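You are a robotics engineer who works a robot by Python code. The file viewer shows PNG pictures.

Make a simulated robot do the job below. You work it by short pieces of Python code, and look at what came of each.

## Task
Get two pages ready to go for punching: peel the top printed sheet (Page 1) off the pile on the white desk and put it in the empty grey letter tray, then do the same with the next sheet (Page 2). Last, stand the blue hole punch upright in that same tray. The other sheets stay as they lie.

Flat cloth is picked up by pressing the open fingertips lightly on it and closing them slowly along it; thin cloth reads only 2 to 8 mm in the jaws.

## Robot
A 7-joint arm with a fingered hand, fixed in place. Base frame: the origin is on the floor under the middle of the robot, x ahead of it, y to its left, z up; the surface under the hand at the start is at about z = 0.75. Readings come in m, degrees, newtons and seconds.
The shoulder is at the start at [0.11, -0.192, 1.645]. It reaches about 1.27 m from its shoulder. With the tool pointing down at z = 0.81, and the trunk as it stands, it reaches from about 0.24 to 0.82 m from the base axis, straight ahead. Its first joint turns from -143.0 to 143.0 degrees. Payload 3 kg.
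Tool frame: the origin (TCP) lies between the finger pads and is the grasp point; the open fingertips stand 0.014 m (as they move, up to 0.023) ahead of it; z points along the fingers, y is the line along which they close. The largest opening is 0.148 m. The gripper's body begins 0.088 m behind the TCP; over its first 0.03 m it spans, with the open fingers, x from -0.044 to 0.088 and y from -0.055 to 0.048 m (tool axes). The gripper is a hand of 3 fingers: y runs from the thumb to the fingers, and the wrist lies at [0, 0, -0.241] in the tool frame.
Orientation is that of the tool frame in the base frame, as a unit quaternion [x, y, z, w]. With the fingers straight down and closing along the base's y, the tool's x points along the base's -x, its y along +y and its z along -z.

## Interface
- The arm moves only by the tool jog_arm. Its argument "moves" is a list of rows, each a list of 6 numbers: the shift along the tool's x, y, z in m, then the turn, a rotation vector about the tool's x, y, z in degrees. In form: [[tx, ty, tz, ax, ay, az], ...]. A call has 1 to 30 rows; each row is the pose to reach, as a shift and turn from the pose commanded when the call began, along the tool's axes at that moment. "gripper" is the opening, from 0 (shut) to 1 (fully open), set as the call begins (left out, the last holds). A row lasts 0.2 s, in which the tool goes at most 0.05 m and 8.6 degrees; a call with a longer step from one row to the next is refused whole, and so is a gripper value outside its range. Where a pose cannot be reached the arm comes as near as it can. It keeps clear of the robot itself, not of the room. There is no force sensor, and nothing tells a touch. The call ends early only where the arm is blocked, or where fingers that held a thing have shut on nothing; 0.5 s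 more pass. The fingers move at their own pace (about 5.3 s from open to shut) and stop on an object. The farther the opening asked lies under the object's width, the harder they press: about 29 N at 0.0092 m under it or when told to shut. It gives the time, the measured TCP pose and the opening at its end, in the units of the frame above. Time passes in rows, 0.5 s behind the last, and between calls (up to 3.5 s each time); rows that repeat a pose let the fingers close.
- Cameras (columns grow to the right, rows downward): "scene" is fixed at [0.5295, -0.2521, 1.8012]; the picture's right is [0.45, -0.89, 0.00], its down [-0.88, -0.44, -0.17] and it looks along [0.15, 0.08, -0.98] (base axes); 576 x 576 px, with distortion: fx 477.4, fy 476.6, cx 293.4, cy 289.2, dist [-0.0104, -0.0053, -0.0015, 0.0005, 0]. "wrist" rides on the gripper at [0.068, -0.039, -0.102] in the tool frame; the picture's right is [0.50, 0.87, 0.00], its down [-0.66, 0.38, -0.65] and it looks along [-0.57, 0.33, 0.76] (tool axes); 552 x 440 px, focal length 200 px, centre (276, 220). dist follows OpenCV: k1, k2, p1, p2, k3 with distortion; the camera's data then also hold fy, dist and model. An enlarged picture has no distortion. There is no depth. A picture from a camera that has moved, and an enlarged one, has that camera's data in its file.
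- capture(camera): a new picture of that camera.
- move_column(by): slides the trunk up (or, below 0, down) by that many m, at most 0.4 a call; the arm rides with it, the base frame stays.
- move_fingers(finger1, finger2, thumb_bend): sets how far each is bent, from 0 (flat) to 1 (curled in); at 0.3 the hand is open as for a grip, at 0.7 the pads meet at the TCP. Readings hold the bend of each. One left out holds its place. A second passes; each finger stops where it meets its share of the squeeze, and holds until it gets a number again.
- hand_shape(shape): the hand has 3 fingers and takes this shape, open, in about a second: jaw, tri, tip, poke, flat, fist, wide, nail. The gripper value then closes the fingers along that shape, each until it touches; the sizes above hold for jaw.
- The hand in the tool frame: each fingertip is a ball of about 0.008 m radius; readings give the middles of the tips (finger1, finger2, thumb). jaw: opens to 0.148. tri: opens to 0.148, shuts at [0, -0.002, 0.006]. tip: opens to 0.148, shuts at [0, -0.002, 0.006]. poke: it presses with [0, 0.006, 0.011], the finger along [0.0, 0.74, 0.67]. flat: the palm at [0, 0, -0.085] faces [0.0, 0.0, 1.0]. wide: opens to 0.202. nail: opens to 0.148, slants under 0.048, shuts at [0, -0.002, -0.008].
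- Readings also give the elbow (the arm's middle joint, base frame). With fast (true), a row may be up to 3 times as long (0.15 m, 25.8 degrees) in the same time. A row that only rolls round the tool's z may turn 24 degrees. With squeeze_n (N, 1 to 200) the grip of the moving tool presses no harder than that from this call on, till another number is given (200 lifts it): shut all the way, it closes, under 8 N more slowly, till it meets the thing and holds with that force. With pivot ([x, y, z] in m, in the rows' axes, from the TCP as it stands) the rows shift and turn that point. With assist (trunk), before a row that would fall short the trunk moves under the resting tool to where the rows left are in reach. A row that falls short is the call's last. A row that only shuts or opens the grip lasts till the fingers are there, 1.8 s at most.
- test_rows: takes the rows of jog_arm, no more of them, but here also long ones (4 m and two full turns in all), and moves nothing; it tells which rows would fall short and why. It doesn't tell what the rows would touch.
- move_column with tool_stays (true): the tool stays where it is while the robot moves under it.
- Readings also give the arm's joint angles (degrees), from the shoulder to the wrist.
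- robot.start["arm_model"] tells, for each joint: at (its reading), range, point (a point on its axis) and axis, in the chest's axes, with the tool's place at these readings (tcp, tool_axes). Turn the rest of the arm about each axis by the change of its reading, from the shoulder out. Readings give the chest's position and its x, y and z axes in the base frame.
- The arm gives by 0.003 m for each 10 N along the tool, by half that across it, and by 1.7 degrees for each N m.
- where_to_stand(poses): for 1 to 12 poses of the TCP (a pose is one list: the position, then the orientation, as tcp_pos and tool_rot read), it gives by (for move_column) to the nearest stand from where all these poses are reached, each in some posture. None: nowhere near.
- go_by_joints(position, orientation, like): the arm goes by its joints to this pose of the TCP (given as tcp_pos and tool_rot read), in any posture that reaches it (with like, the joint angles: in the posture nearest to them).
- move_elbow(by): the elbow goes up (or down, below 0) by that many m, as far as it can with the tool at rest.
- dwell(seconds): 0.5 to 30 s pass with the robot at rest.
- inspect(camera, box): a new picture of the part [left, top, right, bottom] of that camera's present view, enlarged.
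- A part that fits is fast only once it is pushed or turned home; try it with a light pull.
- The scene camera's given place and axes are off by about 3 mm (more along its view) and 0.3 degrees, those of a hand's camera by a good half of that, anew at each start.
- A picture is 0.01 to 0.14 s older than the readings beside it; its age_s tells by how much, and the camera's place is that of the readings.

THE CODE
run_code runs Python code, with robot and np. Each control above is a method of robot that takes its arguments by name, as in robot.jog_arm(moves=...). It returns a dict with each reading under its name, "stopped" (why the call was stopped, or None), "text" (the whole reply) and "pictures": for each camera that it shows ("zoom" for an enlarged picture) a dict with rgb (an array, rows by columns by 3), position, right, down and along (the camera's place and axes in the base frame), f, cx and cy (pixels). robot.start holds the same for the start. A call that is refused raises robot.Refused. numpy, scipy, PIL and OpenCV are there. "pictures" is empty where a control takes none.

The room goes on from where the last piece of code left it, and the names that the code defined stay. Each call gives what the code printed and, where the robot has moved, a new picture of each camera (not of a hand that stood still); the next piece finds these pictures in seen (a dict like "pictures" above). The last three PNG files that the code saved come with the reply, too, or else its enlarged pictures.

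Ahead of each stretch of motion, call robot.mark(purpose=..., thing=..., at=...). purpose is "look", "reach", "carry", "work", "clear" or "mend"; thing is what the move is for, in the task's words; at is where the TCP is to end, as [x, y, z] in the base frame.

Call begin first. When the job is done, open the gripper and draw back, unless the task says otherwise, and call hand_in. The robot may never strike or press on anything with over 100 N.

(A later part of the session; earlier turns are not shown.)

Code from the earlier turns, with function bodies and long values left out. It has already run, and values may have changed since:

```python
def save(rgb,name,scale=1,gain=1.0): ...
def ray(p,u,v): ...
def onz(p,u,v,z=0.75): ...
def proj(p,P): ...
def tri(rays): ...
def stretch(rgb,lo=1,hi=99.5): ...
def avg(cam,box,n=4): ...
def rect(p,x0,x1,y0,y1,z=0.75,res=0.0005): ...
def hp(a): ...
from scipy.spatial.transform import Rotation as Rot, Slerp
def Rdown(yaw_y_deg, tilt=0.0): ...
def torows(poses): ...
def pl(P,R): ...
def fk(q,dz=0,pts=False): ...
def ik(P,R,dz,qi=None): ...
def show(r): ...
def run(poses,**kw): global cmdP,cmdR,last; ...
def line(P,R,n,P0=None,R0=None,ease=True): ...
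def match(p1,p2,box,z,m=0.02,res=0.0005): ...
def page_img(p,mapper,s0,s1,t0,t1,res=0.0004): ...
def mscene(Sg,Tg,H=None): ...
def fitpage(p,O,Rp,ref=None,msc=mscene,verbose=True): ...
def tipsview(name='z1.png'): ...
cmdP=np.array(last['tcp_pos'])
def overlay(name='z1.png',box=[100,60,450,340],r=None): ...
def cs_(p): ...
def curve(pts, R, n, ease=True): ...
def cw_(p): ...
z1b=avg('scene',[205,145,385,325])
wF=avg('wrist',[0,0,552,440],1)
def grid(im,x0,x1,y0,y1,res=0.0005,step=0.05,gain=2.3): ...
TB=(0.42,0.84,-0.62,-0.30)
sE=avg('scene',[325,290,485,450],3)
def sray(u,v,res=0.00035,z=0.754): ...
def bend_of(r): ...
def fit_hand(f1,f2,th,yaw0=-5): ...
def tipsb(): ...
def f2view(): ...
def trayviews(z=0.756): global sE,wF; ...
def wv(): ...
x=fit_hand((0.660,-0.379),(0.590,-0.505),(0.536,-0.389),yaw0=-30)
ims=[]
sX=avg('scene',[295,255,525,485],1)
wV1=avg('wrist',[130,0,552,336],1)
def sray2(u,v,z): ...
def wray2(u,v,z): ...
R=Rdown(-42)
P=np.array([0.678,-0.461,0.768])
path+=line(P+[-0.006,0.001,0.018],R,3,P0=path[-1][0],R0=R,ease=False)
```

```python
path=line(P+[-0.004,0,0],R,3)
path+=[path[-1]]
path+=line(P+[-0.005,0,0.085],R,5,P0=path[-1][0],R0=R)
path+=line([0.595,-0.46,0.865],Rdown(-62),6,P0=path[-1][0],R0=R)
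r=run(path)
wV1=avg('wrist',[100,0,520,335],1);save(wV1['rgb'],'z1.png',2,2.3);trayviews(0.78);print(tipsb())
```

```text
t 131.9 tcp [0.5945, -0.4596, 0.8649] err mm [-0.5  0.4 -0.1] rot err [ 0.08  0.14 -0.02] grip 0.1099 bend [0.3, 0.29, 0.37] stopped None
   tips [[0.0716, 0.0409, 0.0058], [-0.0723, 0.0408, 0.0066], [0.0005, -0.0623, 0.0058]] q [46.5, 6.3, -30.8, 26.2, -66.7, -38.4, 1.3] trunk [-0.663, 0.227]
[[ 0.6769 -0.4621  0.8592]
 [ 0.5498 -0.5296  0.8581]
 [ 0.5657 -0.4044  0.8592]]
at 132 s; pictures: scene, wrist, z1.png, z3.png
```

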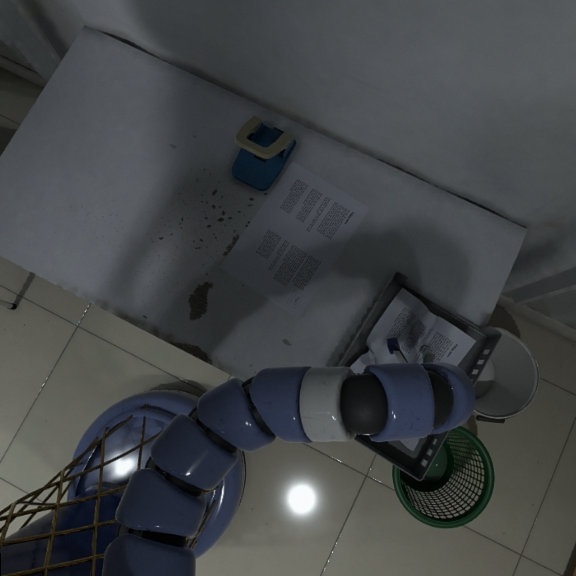

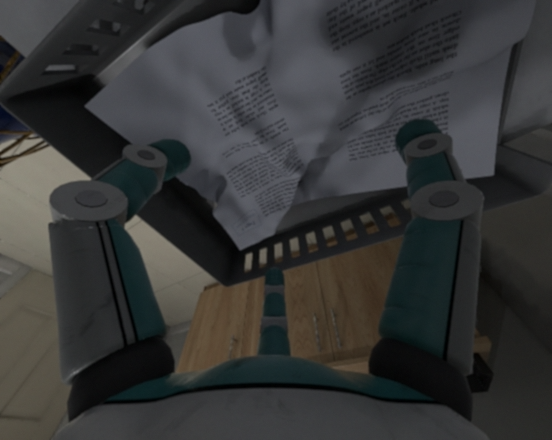

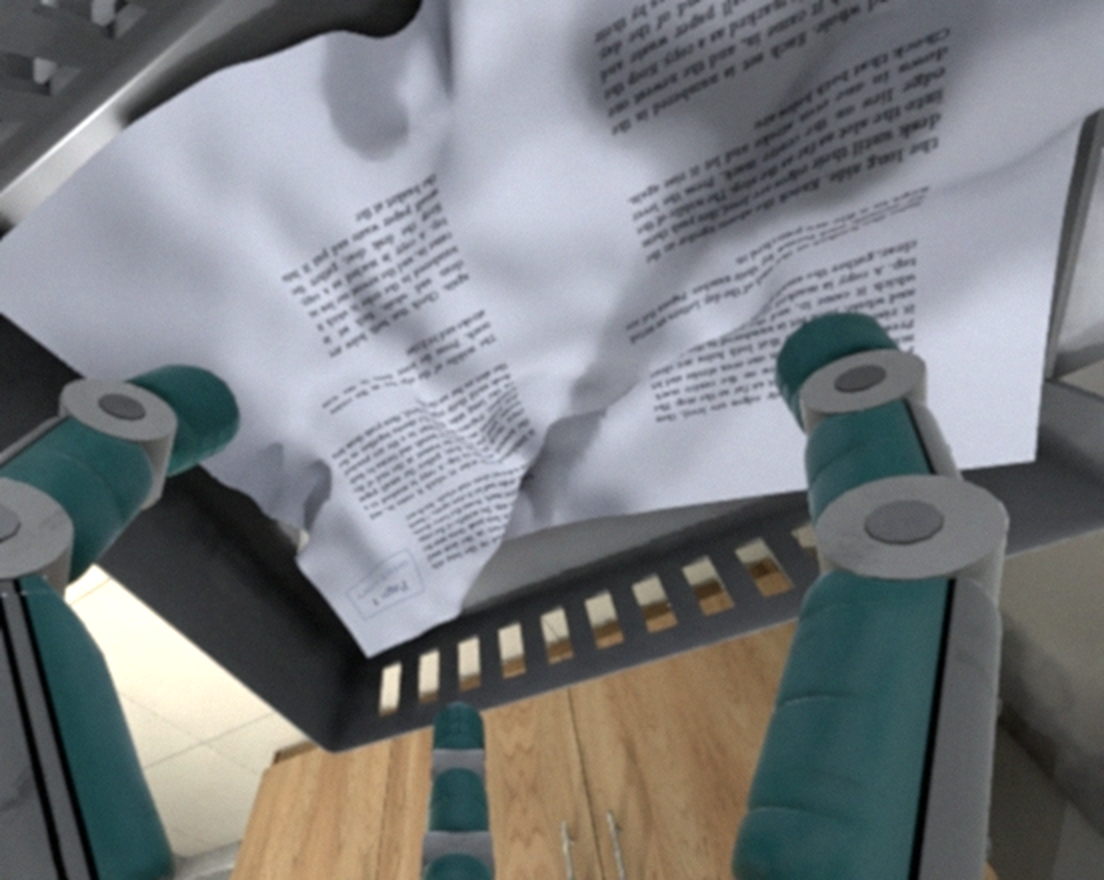

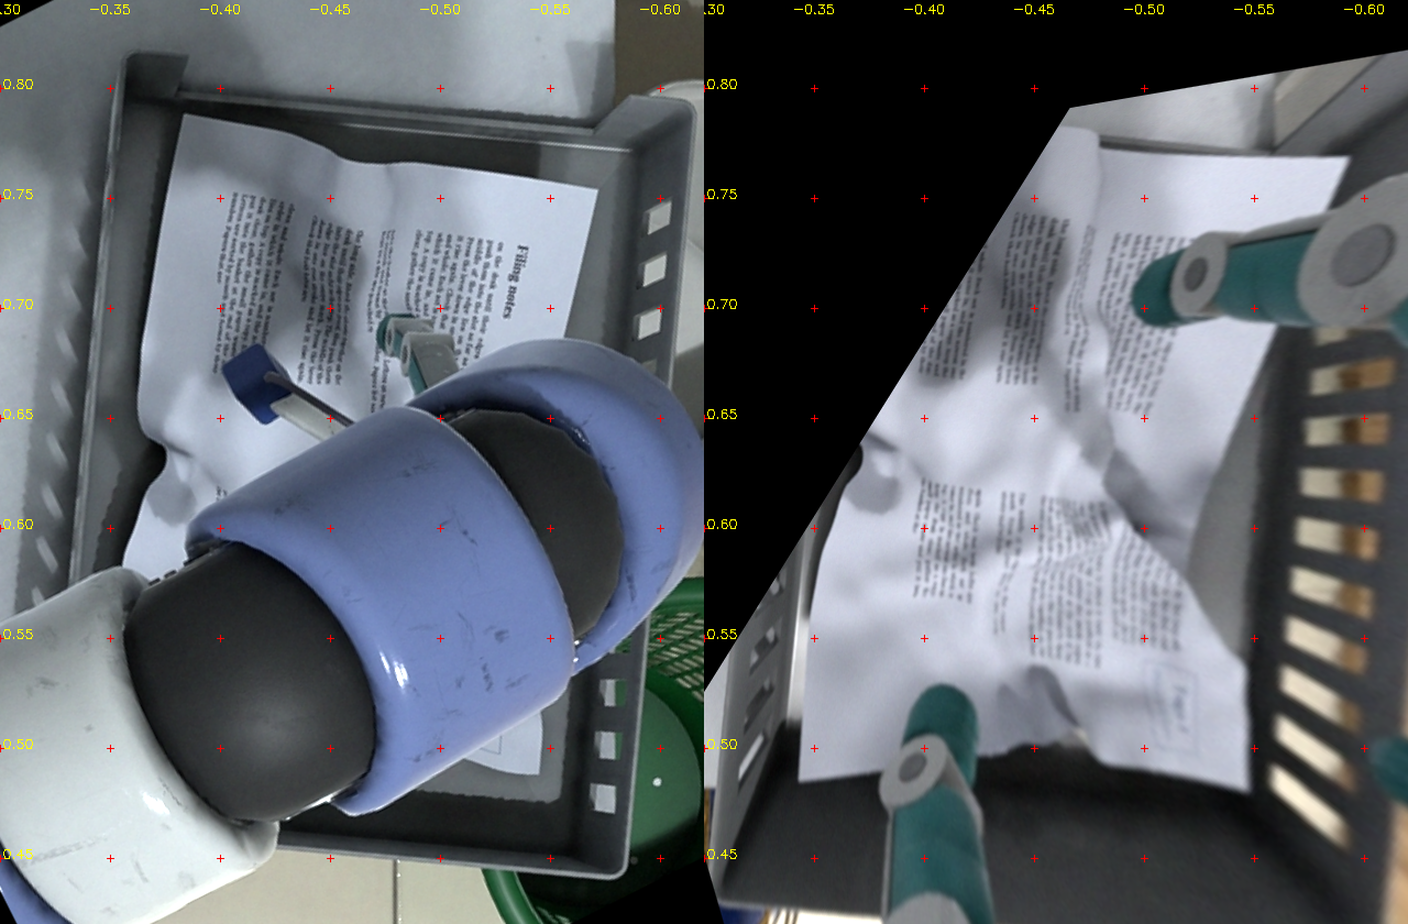

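```python
U2=Rot.from_euler('z',-6.6,degrees=True).apply([1,0,0]);O2=np.array([0.648,-0.106,0])
P2=O2+0.178*U2;P2[2]=0.772;R2=Rdown(-6.6,-0.3)
path=curve([[0.70,-0.30,0.875],[P2[0]-0.01,P2[1]-0.01,0.87],P2+[0,0,0.05],P2],R2,17)
print(P2,np.array([p for p,_ in path]));print(robot.test_rows(moves=torows(path+[(P2-[0,0,0.01],R2)]))['text'])
print(ik(P2-[0,0,.01],R2,-0.1))
```

```text
[ 0.8248 -0.1265  0.772 ] [[ 0.6074 -0.4411  0.8661]
 [ 0.6245 -0.4153  0.8673]
 [ 0.6455 -0.3839  0.8683]
 [ 0.6693 -0.3486  0.8687]
 [ 0.6946 -0.3113  0.868 ]
 [ 0.7201 -0.2742  0.8659]
 [ 0.7442 -0.2392  0.8621]
 [ 0.7659 -0.2081  0.8564]
 [ 0.7842 -0.1821  0.8488]
 [ 0.7987 -0.1618  0.8395]
 [ 0.8094 -0.147   0.829 ]
 [ 0.8166 -0.1372  0.8177]
 [ 0.821  -0.1313  0.8064]
 [ 0.8233 -0.1283  0.7956]
 [ 0.8244 -0.1269  0.7859]
 [ 0.8248 -0.1265  0.7779]
 [ 0.8248 -0.1265  0.772 ]]
every row is in reach
fingertips at the last pose, as now bent (base frame): [[0.874, -0.06, 0.756], [0.858, -0.203, 0.756], [0.764, -0.119, 0.755]]
(array([  4.669 ,  17.0041,  -5.1597,   9.9951,  -6.4598, -30.2022,
         9.8272]), np.float64(2.4219599118392505))
at 132 s; pictures: scene, wrist
```

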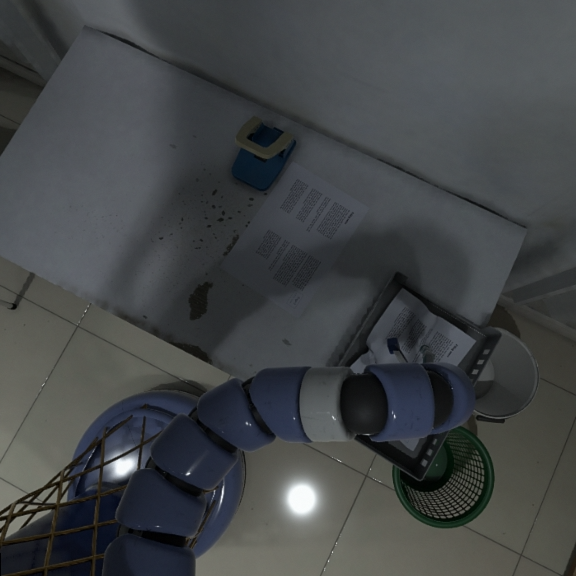

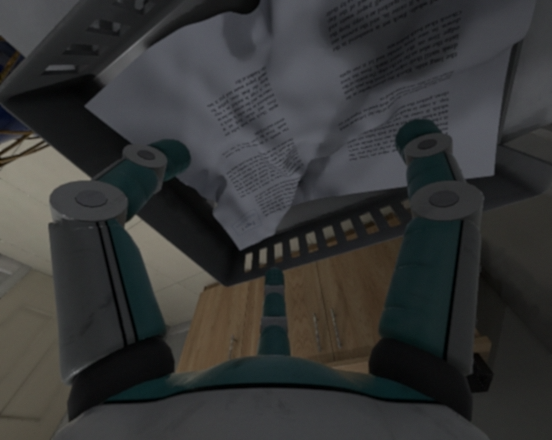

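```python
P2=O2+0.162*U2;P2[2]=0.771
robot.mark(purpose='reach',thing='next sheet (Page 2)',at=[float(P2[0]),float(P2[1]),0.765])
r=robot.move_fingers(finger1=0.6,finger2=0.6,thumb_bend=0.3);last=r;show(r)
path=curve([[0.70,-0.30,0.875],[P2[0]-0.01,P2[1]-0.01,0.87],P2+[0,0,0.05],P2],R2,17)
r=run(path,squeeze_n=15)
print(tipsb());overlay(box=[50,0,500,360])
sE=avg('scene',[295,255,525,485],2);save(grid(rect(cs_(sE),*TB,0.77),*TB),'z2.png',1.2)
```

```text
t 133.3 tcp [0.5944, -0.4594, 0.8648] err mm [-0.6  0.6 -0.2] rot err [0.08 0.14 0.12] grip 0.0862 bend [0.59, 0.58, 0.32] stopped None
   tips [[0.0239, 0.0139, 0.0068], [-0.0245, 0.0142, 0.0069], [-0.0003, -0.0837, 0.0045]] q [46.5, 6.3, -30.8, 26.2, -66.7, -38.4, 1.3] trunk [-0.663, 0.227]
t 137.5 tcp [0.8093, -0.1248, 0.7703] err mm [ 0.4 -0.2 -0.7] rot err [-0.1   0.1   0.05] grip 0.0882 bend [0.6, 0.6, 0.31] stopped None
   tips [[0.0238, 0.0137, 0.0067], [-0.0229, 0.0128, 0.0064], [-0.0003, -0.0874, 0.004]] q [38.0, 15.5, -27.7, 6.3, -34.6, -29.0, 16.7] trunk [-0.663, 0.227]
[[ 0.8257 -0.1027  0.7637]
 [ 0.8194 -0.149   0.7639]
 [ 0.7225 -0.115   0.7657]]
at 137 s; pictures: scene, wrist, z1.png, z2.png
```

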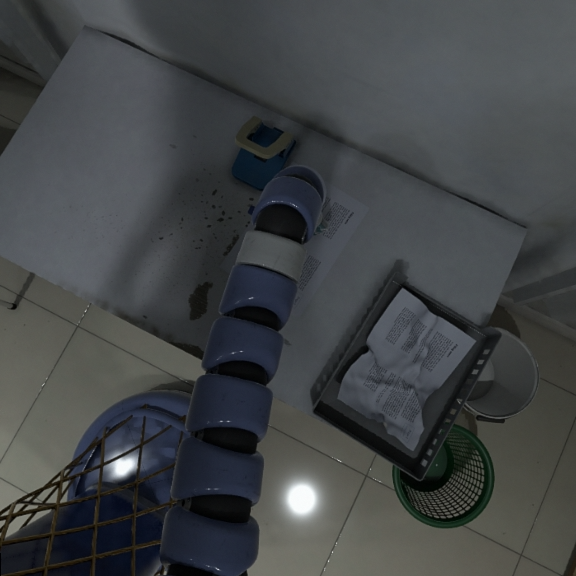

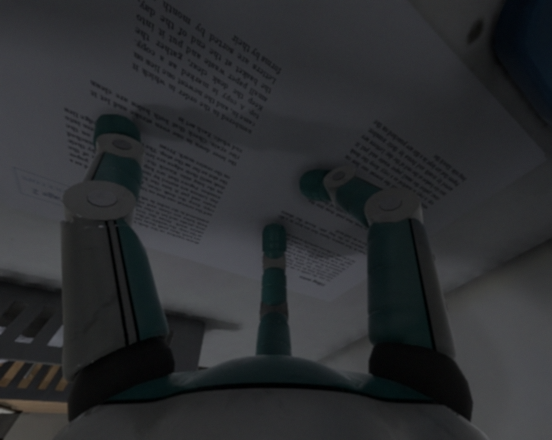

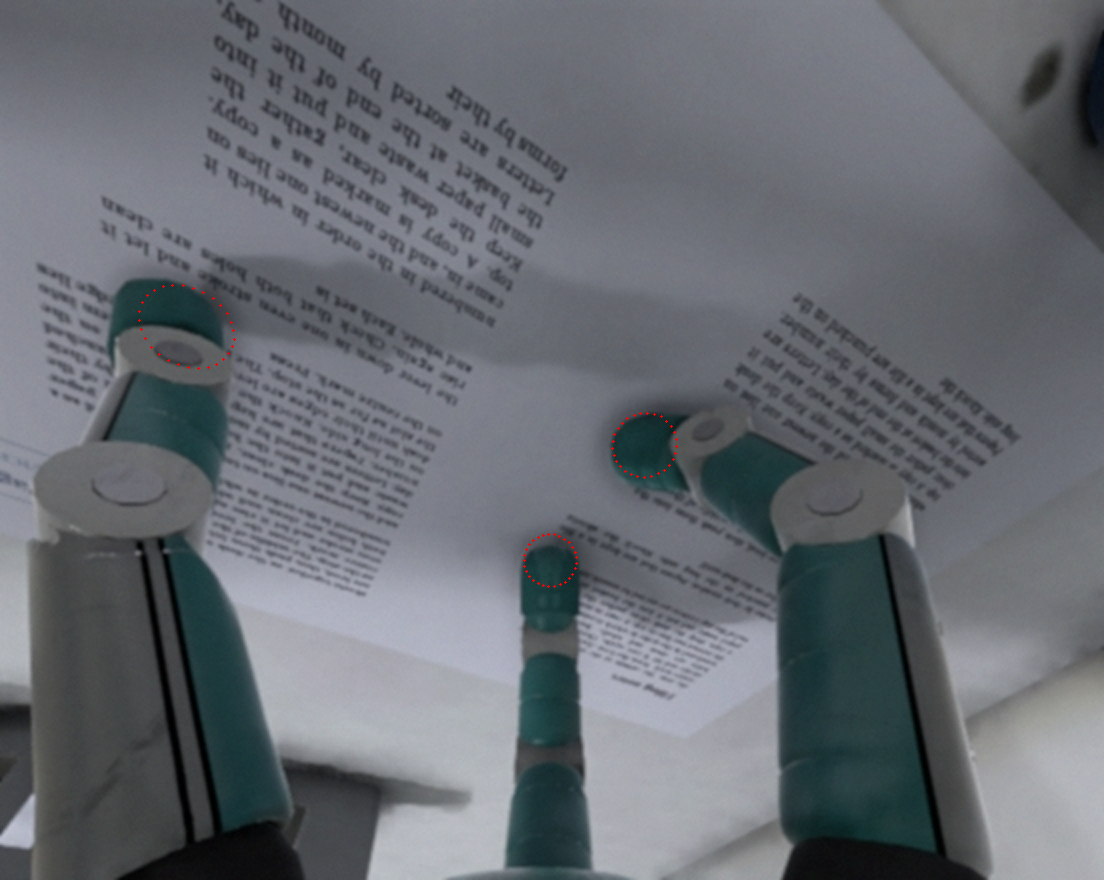

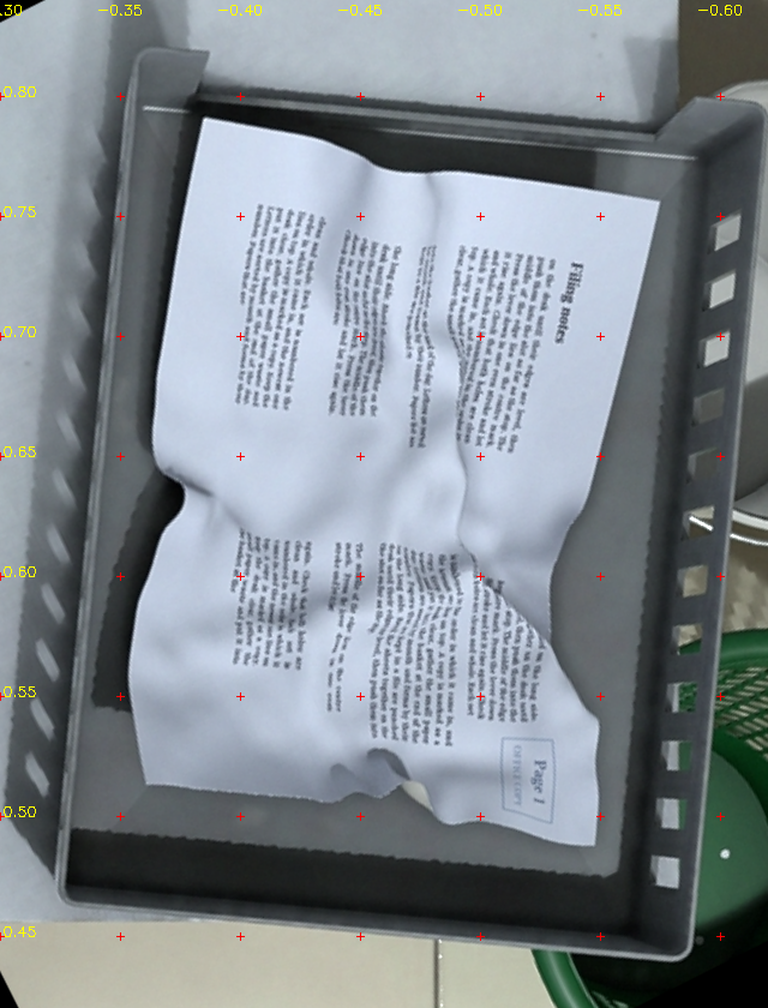

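```python
P=cmdP.copy();P[2]=0.7630
r=run(line(P,Rdown(-6.6,-0.5),3))
robot.mark(purpose='work',thing='next sheet (Page 2)',at=[float(P[0]),float(P[1]),0.765])
r=robot.move_fingers(thumb_bend=0.42);last=r;show(r)
print(tipsb());overlay(box=[0,0,552,440])
sE=avg('scene',[225,165,385,325],1);save(sE['rgb'],'z2.png',1.6,2)
```

```text
t 138.4 tcp [0.8094, -0.123, 0.7651] err mm [0.5 1.6 2.1] rot err [-0.14  0.2  -0.11] grip 0.0876 bend [0.61, 0.6, 0.31] stopped None
   tips [[0.0238, 0.0137, 0.0067], [-0.0241, 0.0134, 0.0053], [-0.0003, -0.0874, 0.004]] q [37.4, 15.6, -27.2, 6.2, -33.9, -28.7, 17.0] trunk [-0.663, 0.227]
t 139.8 tcp [0.8094, -0.1228, 0.7651] err mm [0.5 1.8 2.1] rot err [ 0.02  0.19 -0.03] grip 0.0666 bend [0.61, 0.6, 0.41] stopped None
   tips [[0.022, 0.0135, 0.0058], [-0.0241, 0.0134, 0.0053], [0.0003, -0.0661, 0.0058]] q [37.2, 15.8, -27.1, 6.1, -33.5, -28.7, 17.1] trunk [-0.663, 0.227]
[[ 0.8254 -0.1025  0.7595]
 [ 0.82   -0.1483  0.7598]
 [ 0.7438 -0.1149  0.7588]]
at 140 s; pictures: scene, wrist, z1.png, z2.png
```

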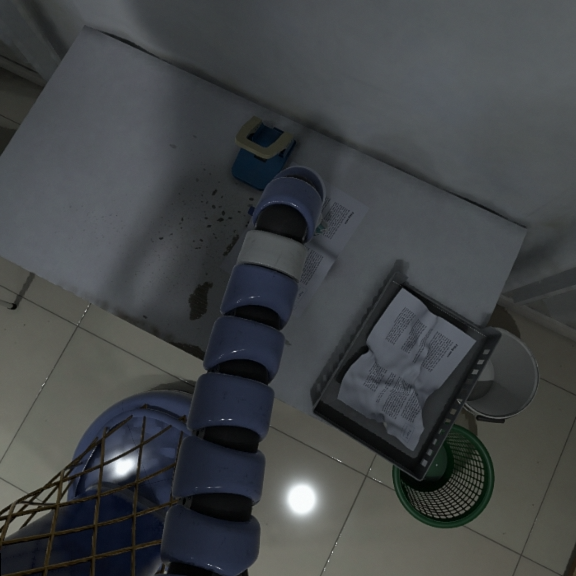

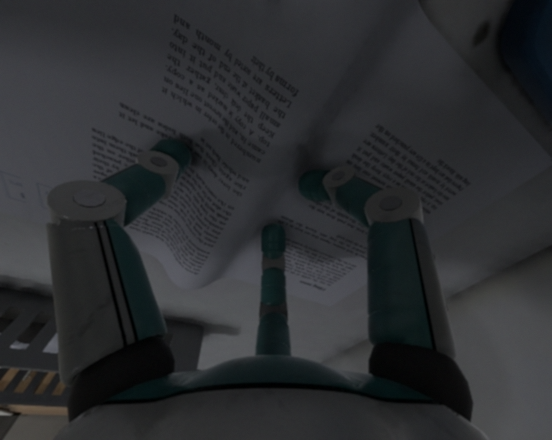

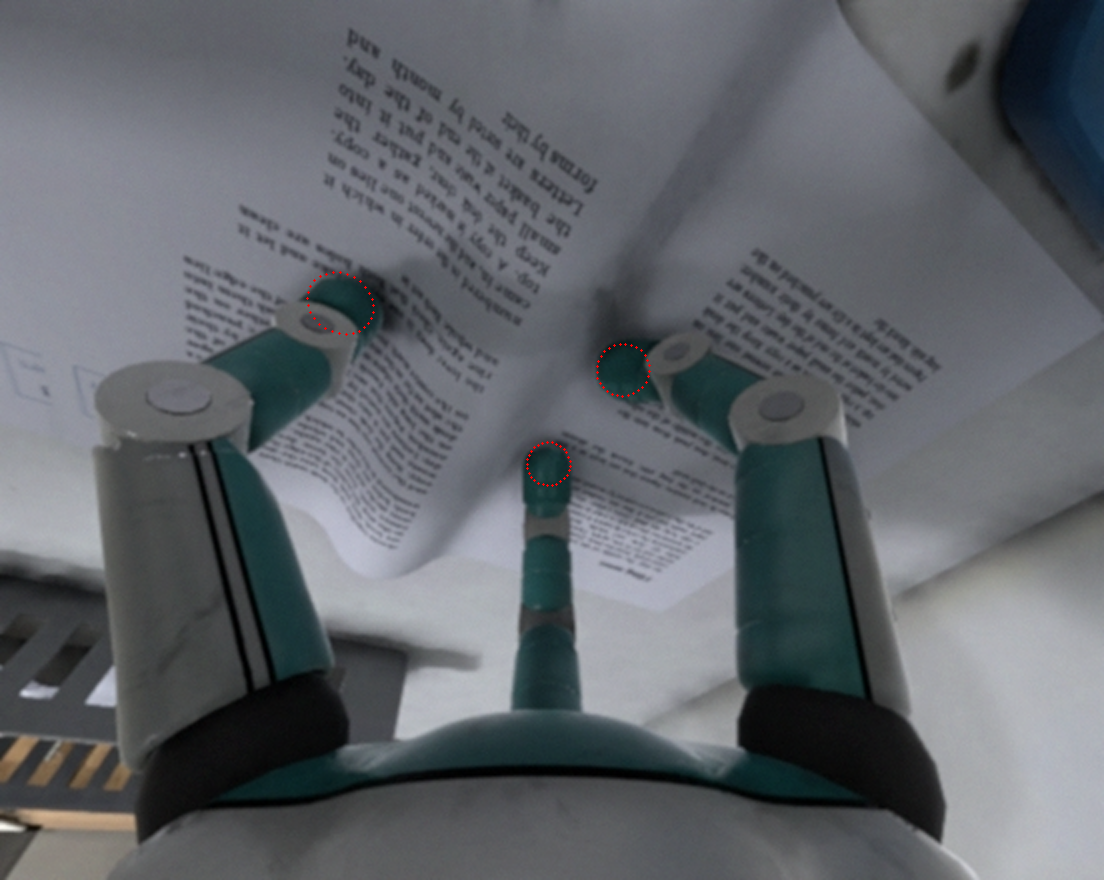

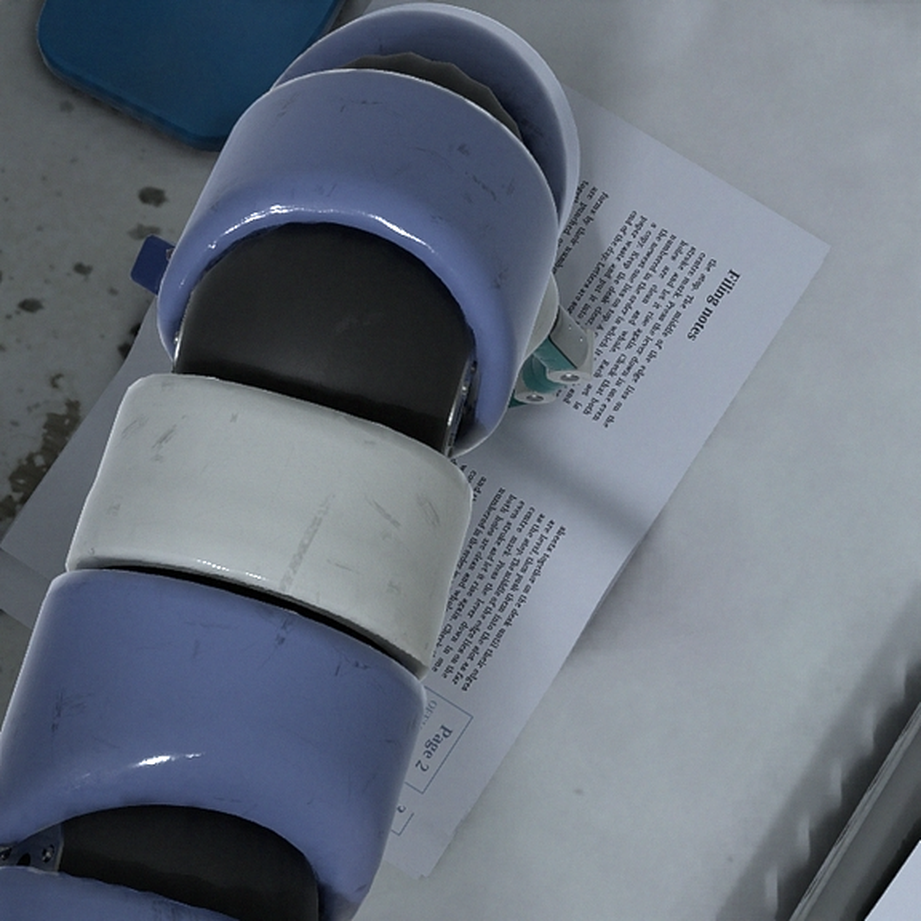

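```python
r=robot.move_fingers(thumb_bend=0.67);last=r;show(r)
print(tipsb());overlay(box=[0,0,552,440])
sE=avg('scene',[225,165,385,325],1);save(sE['rgb'],'z2.png',1.6,2)
```

```text
t 141.4 tcp [0.8081, -0.1236, 0.7688] err mm [-0.8  1.   5.8] rot err [ 0.91  0.06 -0.11] grip 0.0388 bend [0.6, 0.6, 0.59] stopped None
   tips [[0.0234, 0.0124, 0.0056], [-0.022, 0.014, 0.0066], [0.0004, -0.0342, 0.0098]] q [36.6, 16.2, -26.7, 5.9, -31.9, -29.0, 17.4] trunk [-0.663, 0.227]
[[ 0.823  -0.1017  0.7631]
 [ 0.8195 -0.147   0.7621]
 [ 0.7741 -0.1193  0.7592]]
at 142 s; pictures: scene, wrist, z1.png, z2.png
```

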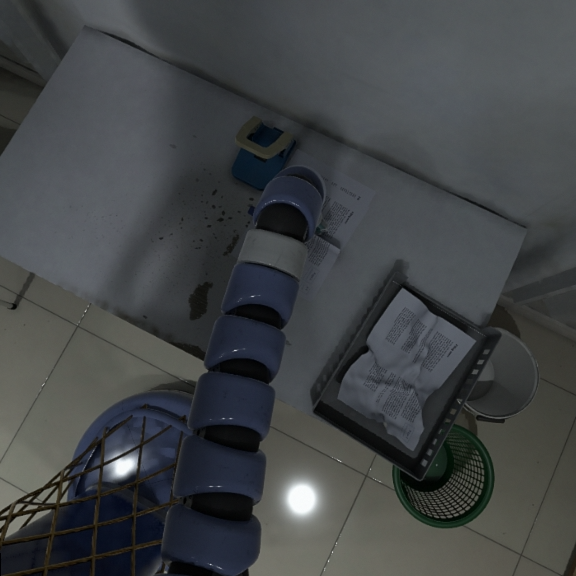

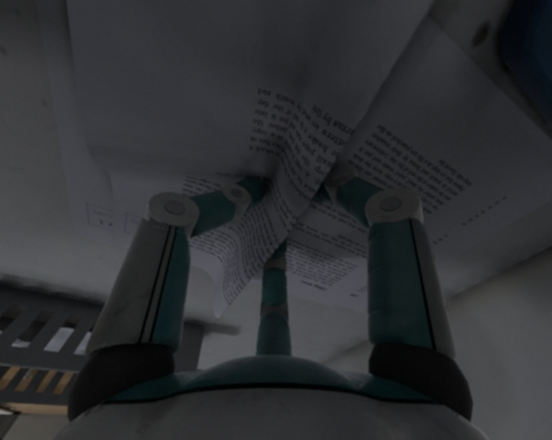

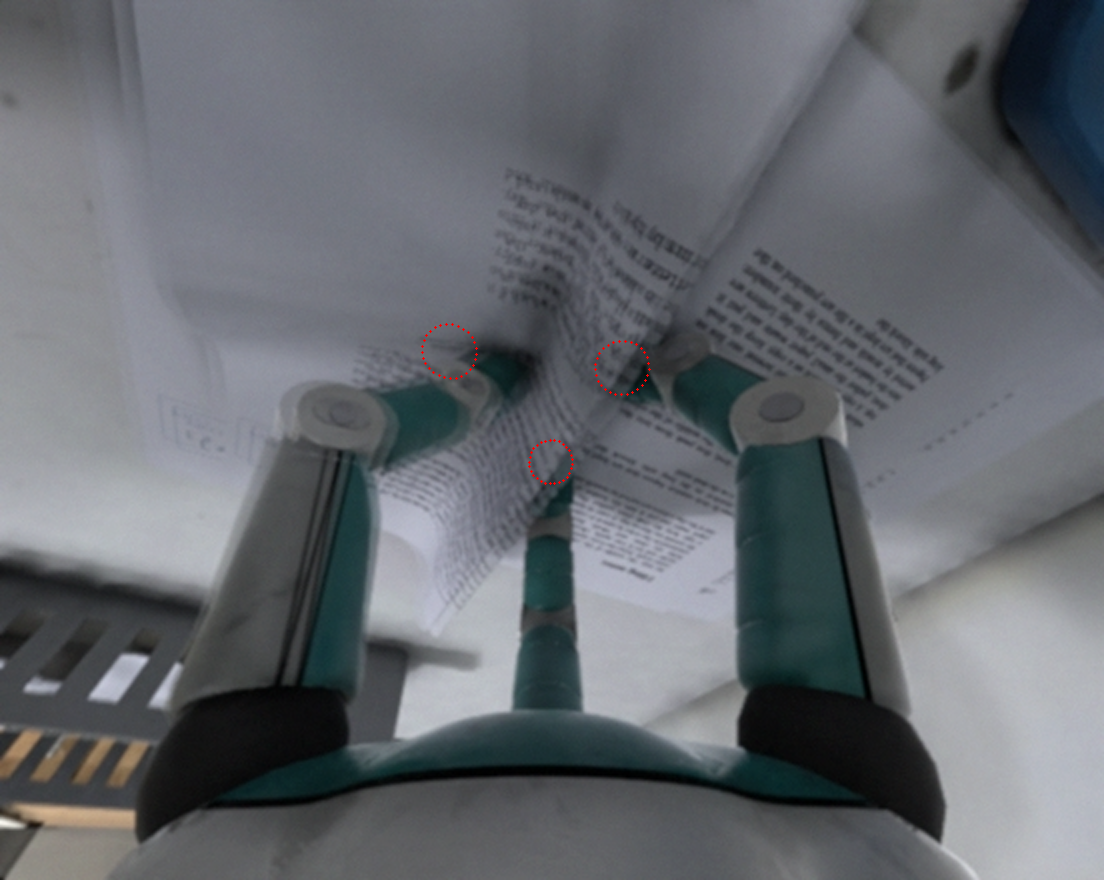

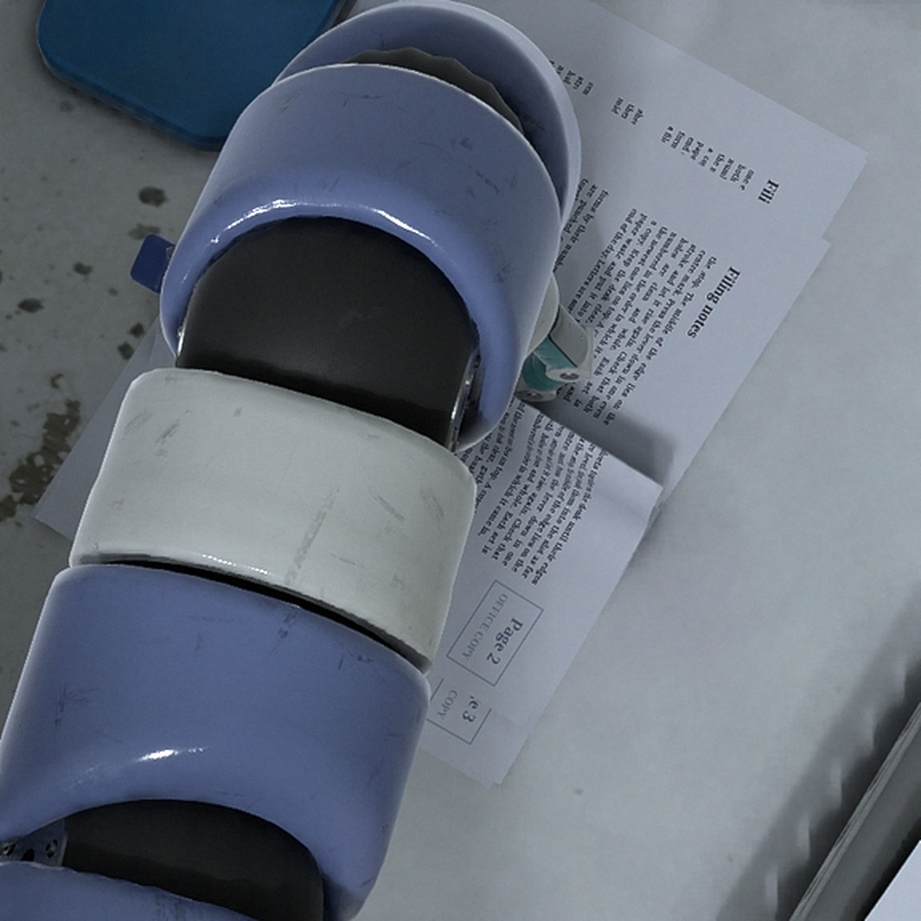

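```python
PB=(0.60,1.04,-0.30,0.04)
z1c=avg('scene',[205,135,395,325],2)
save(np.hstack([grid(rect(cs_(z1b),*PB,0.7505),*PB),grid(rect(cs_(z1c),*PB,0.7505),*PB)]),'z1.png',1.2)
overlay('z2.png',box=[150,100,420,315])
```

```text
at 142 s; pictures: z1.png, z2.png
```

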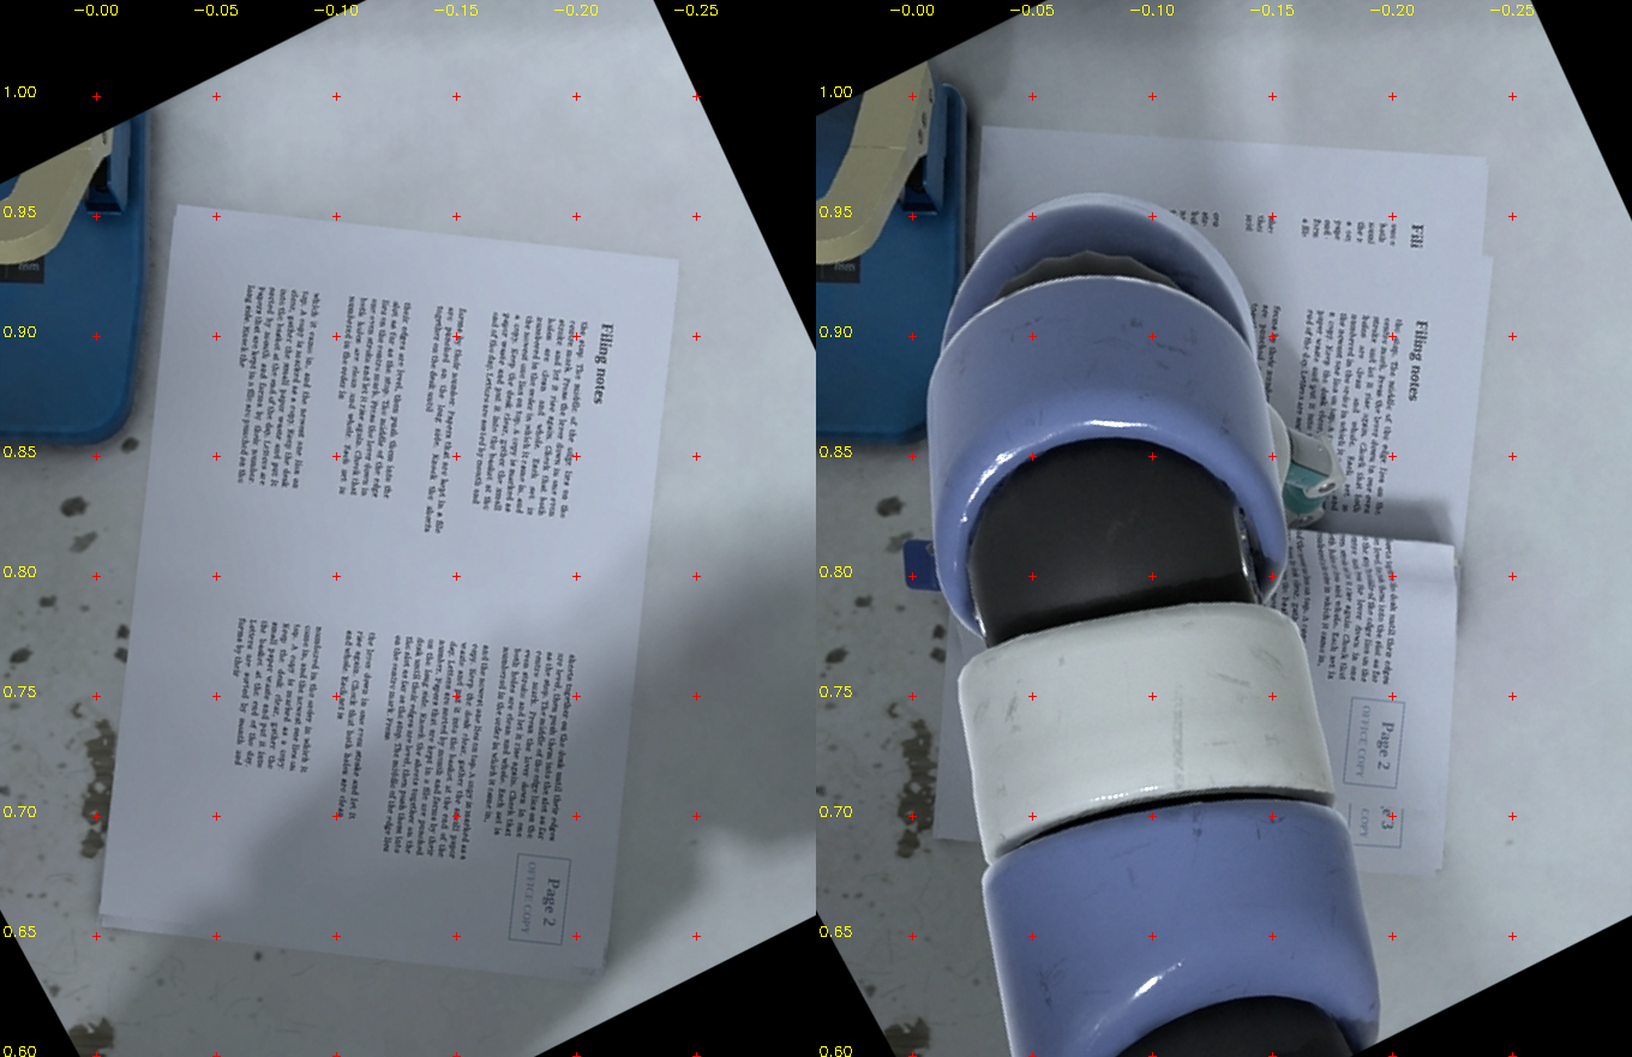

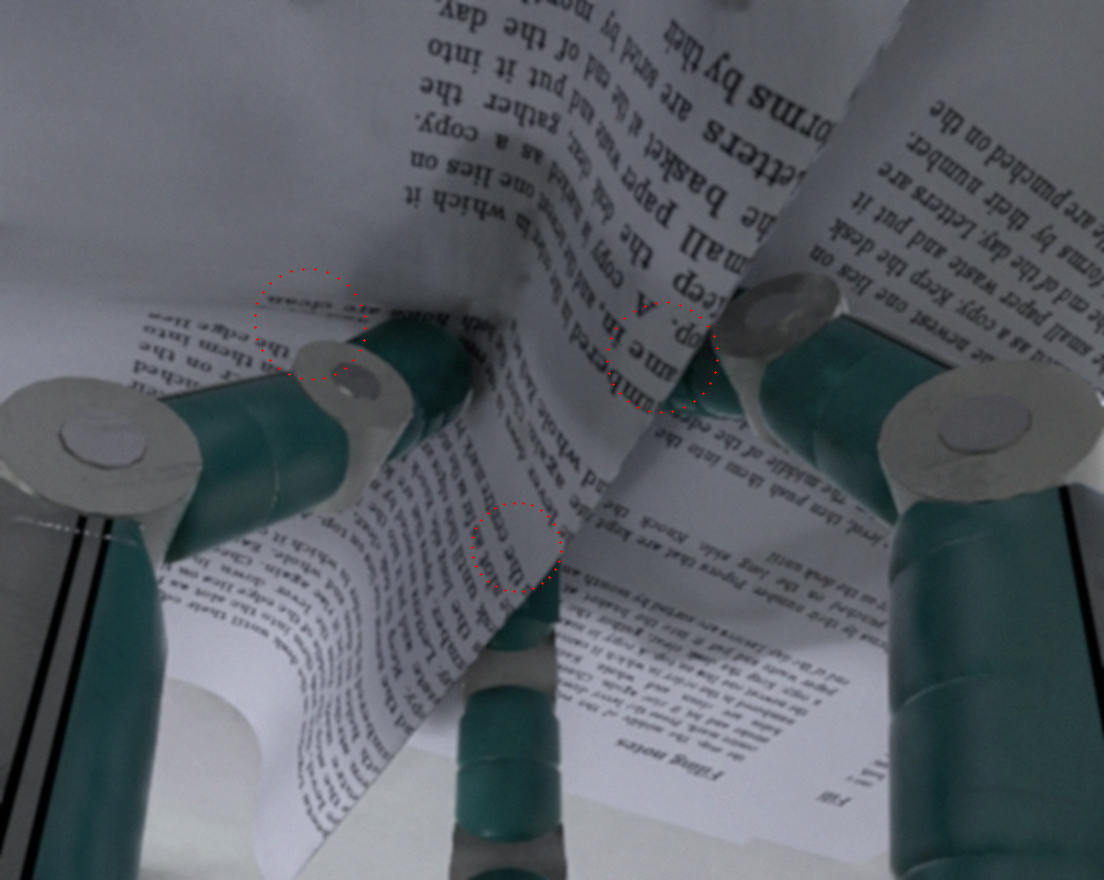

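```python
P=cmdP+[-0.040,0.003,0]
robot.mark(purpose='mend',thing='the other sheets of the pile',at=[float(P[0]),float(P[1]),0.765])
r=run(line(P,Rdown(-8.7,-0.5),7))
print(tipsb())
z1c=avg('scene',[205,135,395,325],2)
save(np.hstack([grid(rect(cs_(z1b),*PB,0.7505),*PB),grid(rect(cs_(z1c),*PB,0.7505),*PB)]),'z1.png',1.2)
overlay('z2.png',box=[0,0,552,440])
```

```text
t 144.0 tcp [0.7698, -0.1216, 0.7644] err mm [0.9 0.  1.4] rot err [-0.28  0.39 -0.26] grip 0.0199 bend [0.6, 0.6, 0.67] stopped None
   tips [[0.0226, 0.014, 0.0055], [-0.0242, 0.0144, 0.0046], [-0.0002, -0.0133, 0.0051]] q [37.4, 10.1, -30.2, 11.5, -48.7, -31.1, 8.3] trunk [-0.663, 0.227]
[[ 0.787  -0.1013  0.7592]
 [ 0.7806 -0.1476  0.7598]
 [ 0.7567 -0.1198  0.7591]]
at 144 s; pictures: scene, wrist, z1.png, z2.png
```

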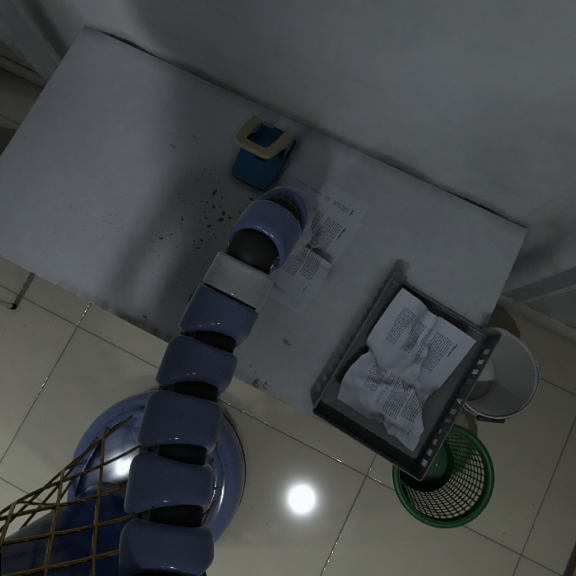

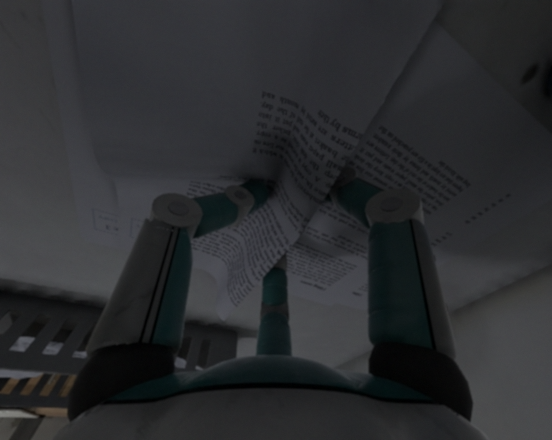

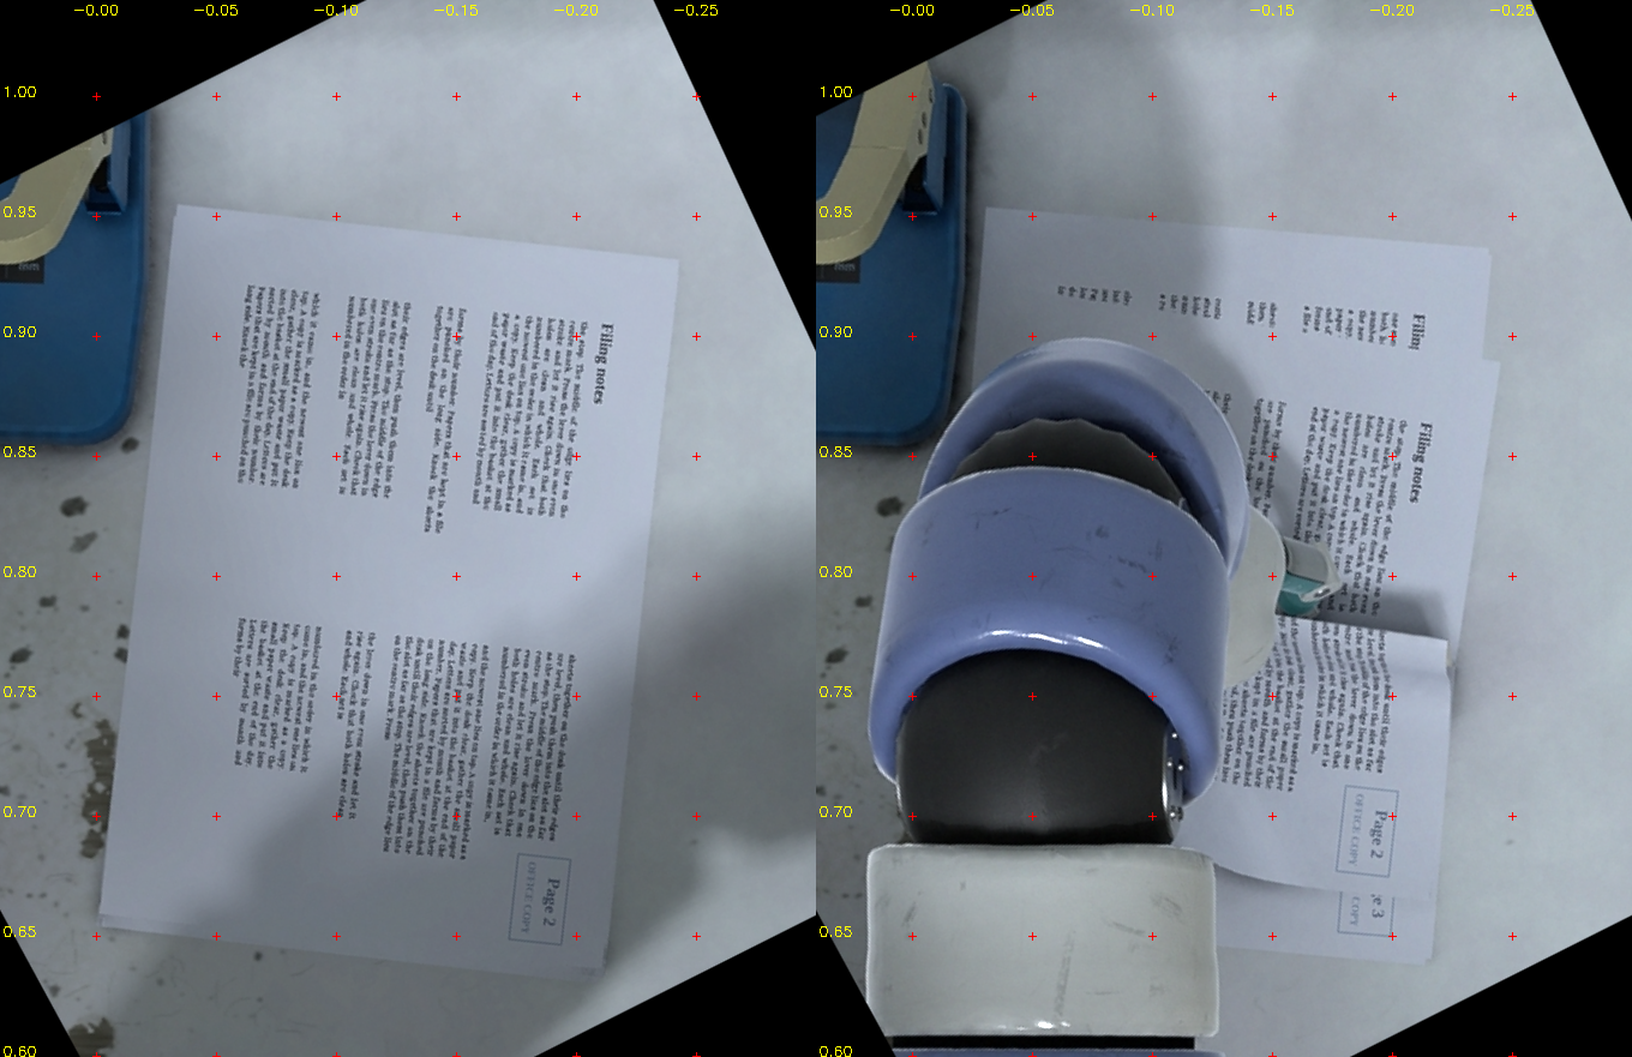

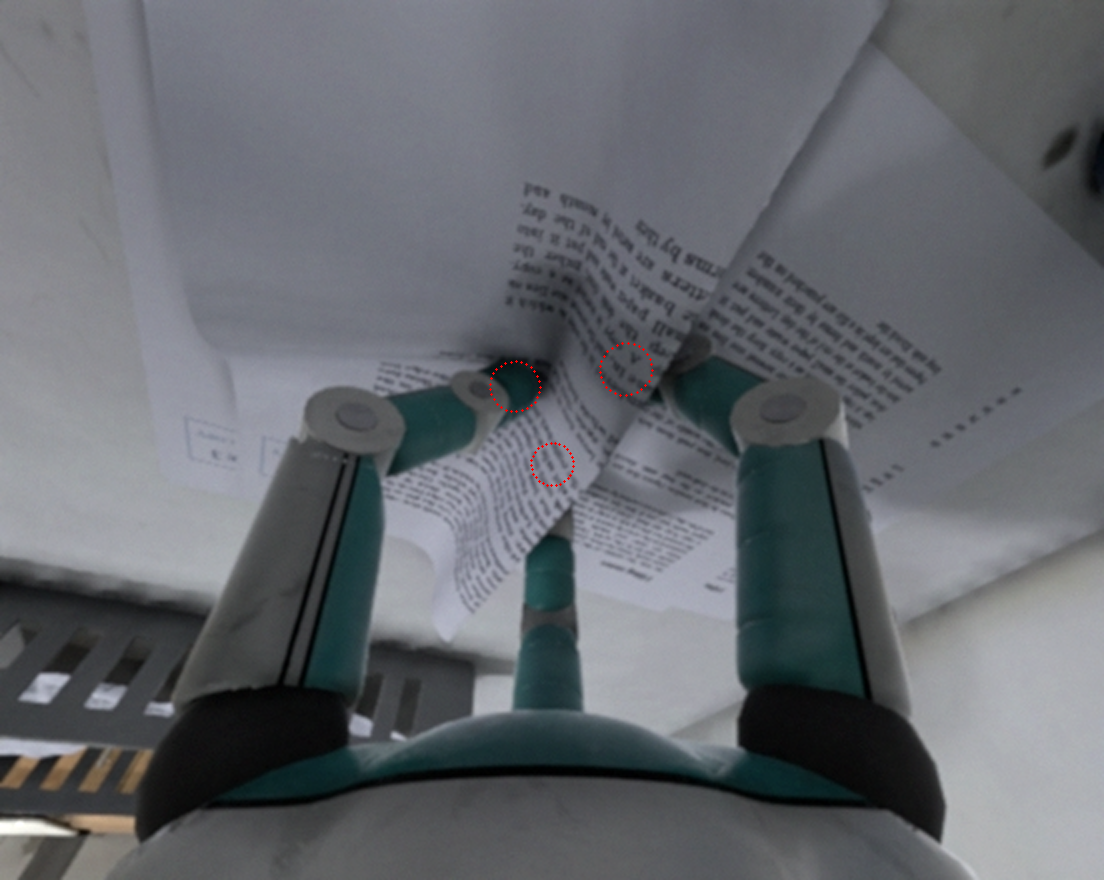

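```python
path=line(cmdP+[-0.005,0,0],Rdown(-9.5,-0.5),2,ease=False);path+=[(path[-1][0]+[0,0,0.006],path[-1][1])]
r=run(path)
robot.mark(purpose='carry',thing='next sheet (Page 2)',at=[0.607,-0.461,0.80])
r=robot.move_fingers(thumb_bend=0.70);last=r;show(r)
r=run(curve([cmdP+[0,0,0.04],cmdP+[0,0,0.09],[0.735,-0.175,0.90]],Rdown(-7),10))
overlay('z1.png',box=[0,0,552,440])
sE=avg('scene',[205,145,425,365],1);save(sE['rgb'],'z2.png',1.6,2)
```

```text
t 145.2 tcp [0.764, -0.1205, 0.7683] err mm [ 0.1  1.1 -0.7] rot err [-0.21  0.3   0.07] grip 0.0205 bend [0.6, 0.6, 0.67] stopped None
   tips [[0.0227, 0.013, 0.0067], [-0.0242, 0.0144, 0.0046], [-0.0003, -0.0144, 0.0057]] q [36.6, 9.5, -30.5, 12.4, -50.4, -31.5, 7.6] trunk [-0.663, 0.227]
t 146.0 tcp [0.7639, -0.1204, 0.7685] err mm [-0.   1.2 -0.5] rot err [-0.04  0.29  0.07] grip 0.0164 bend [0.6, 0.6, 0.7] stopped None
   tips [[0.0227, 0.013, 0.0067], [-0.0242, 0.0144, 0.0046], [0.0, -0.0084, 0.0059]] q [36.5, 9.5, -30.5, 12.4, -50.4, -31.5, 7.7] trunk [-0.663, 0.227]
t 148.6 tcp [0.7329, -0.1747, 0.8999] err mm [-2.1  0.3 -0.1] rot err [0.1  0.24 0.22] grip 0.0163 bend [0.6, 0.6, 0.7] stopped None
   tips [[0.0227, 0.013, 0.0067], [-0.0237, 0.014, 0.0055], [0.0, -0.0084, 0.0059]] q [21.5, 9.8, -29.0, 22.4, -57.8, -39.7, -13.9] trunk [-0.663, 0.227]
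at 149 s; pictures: scene, wrist, z1.png, z2.png
```

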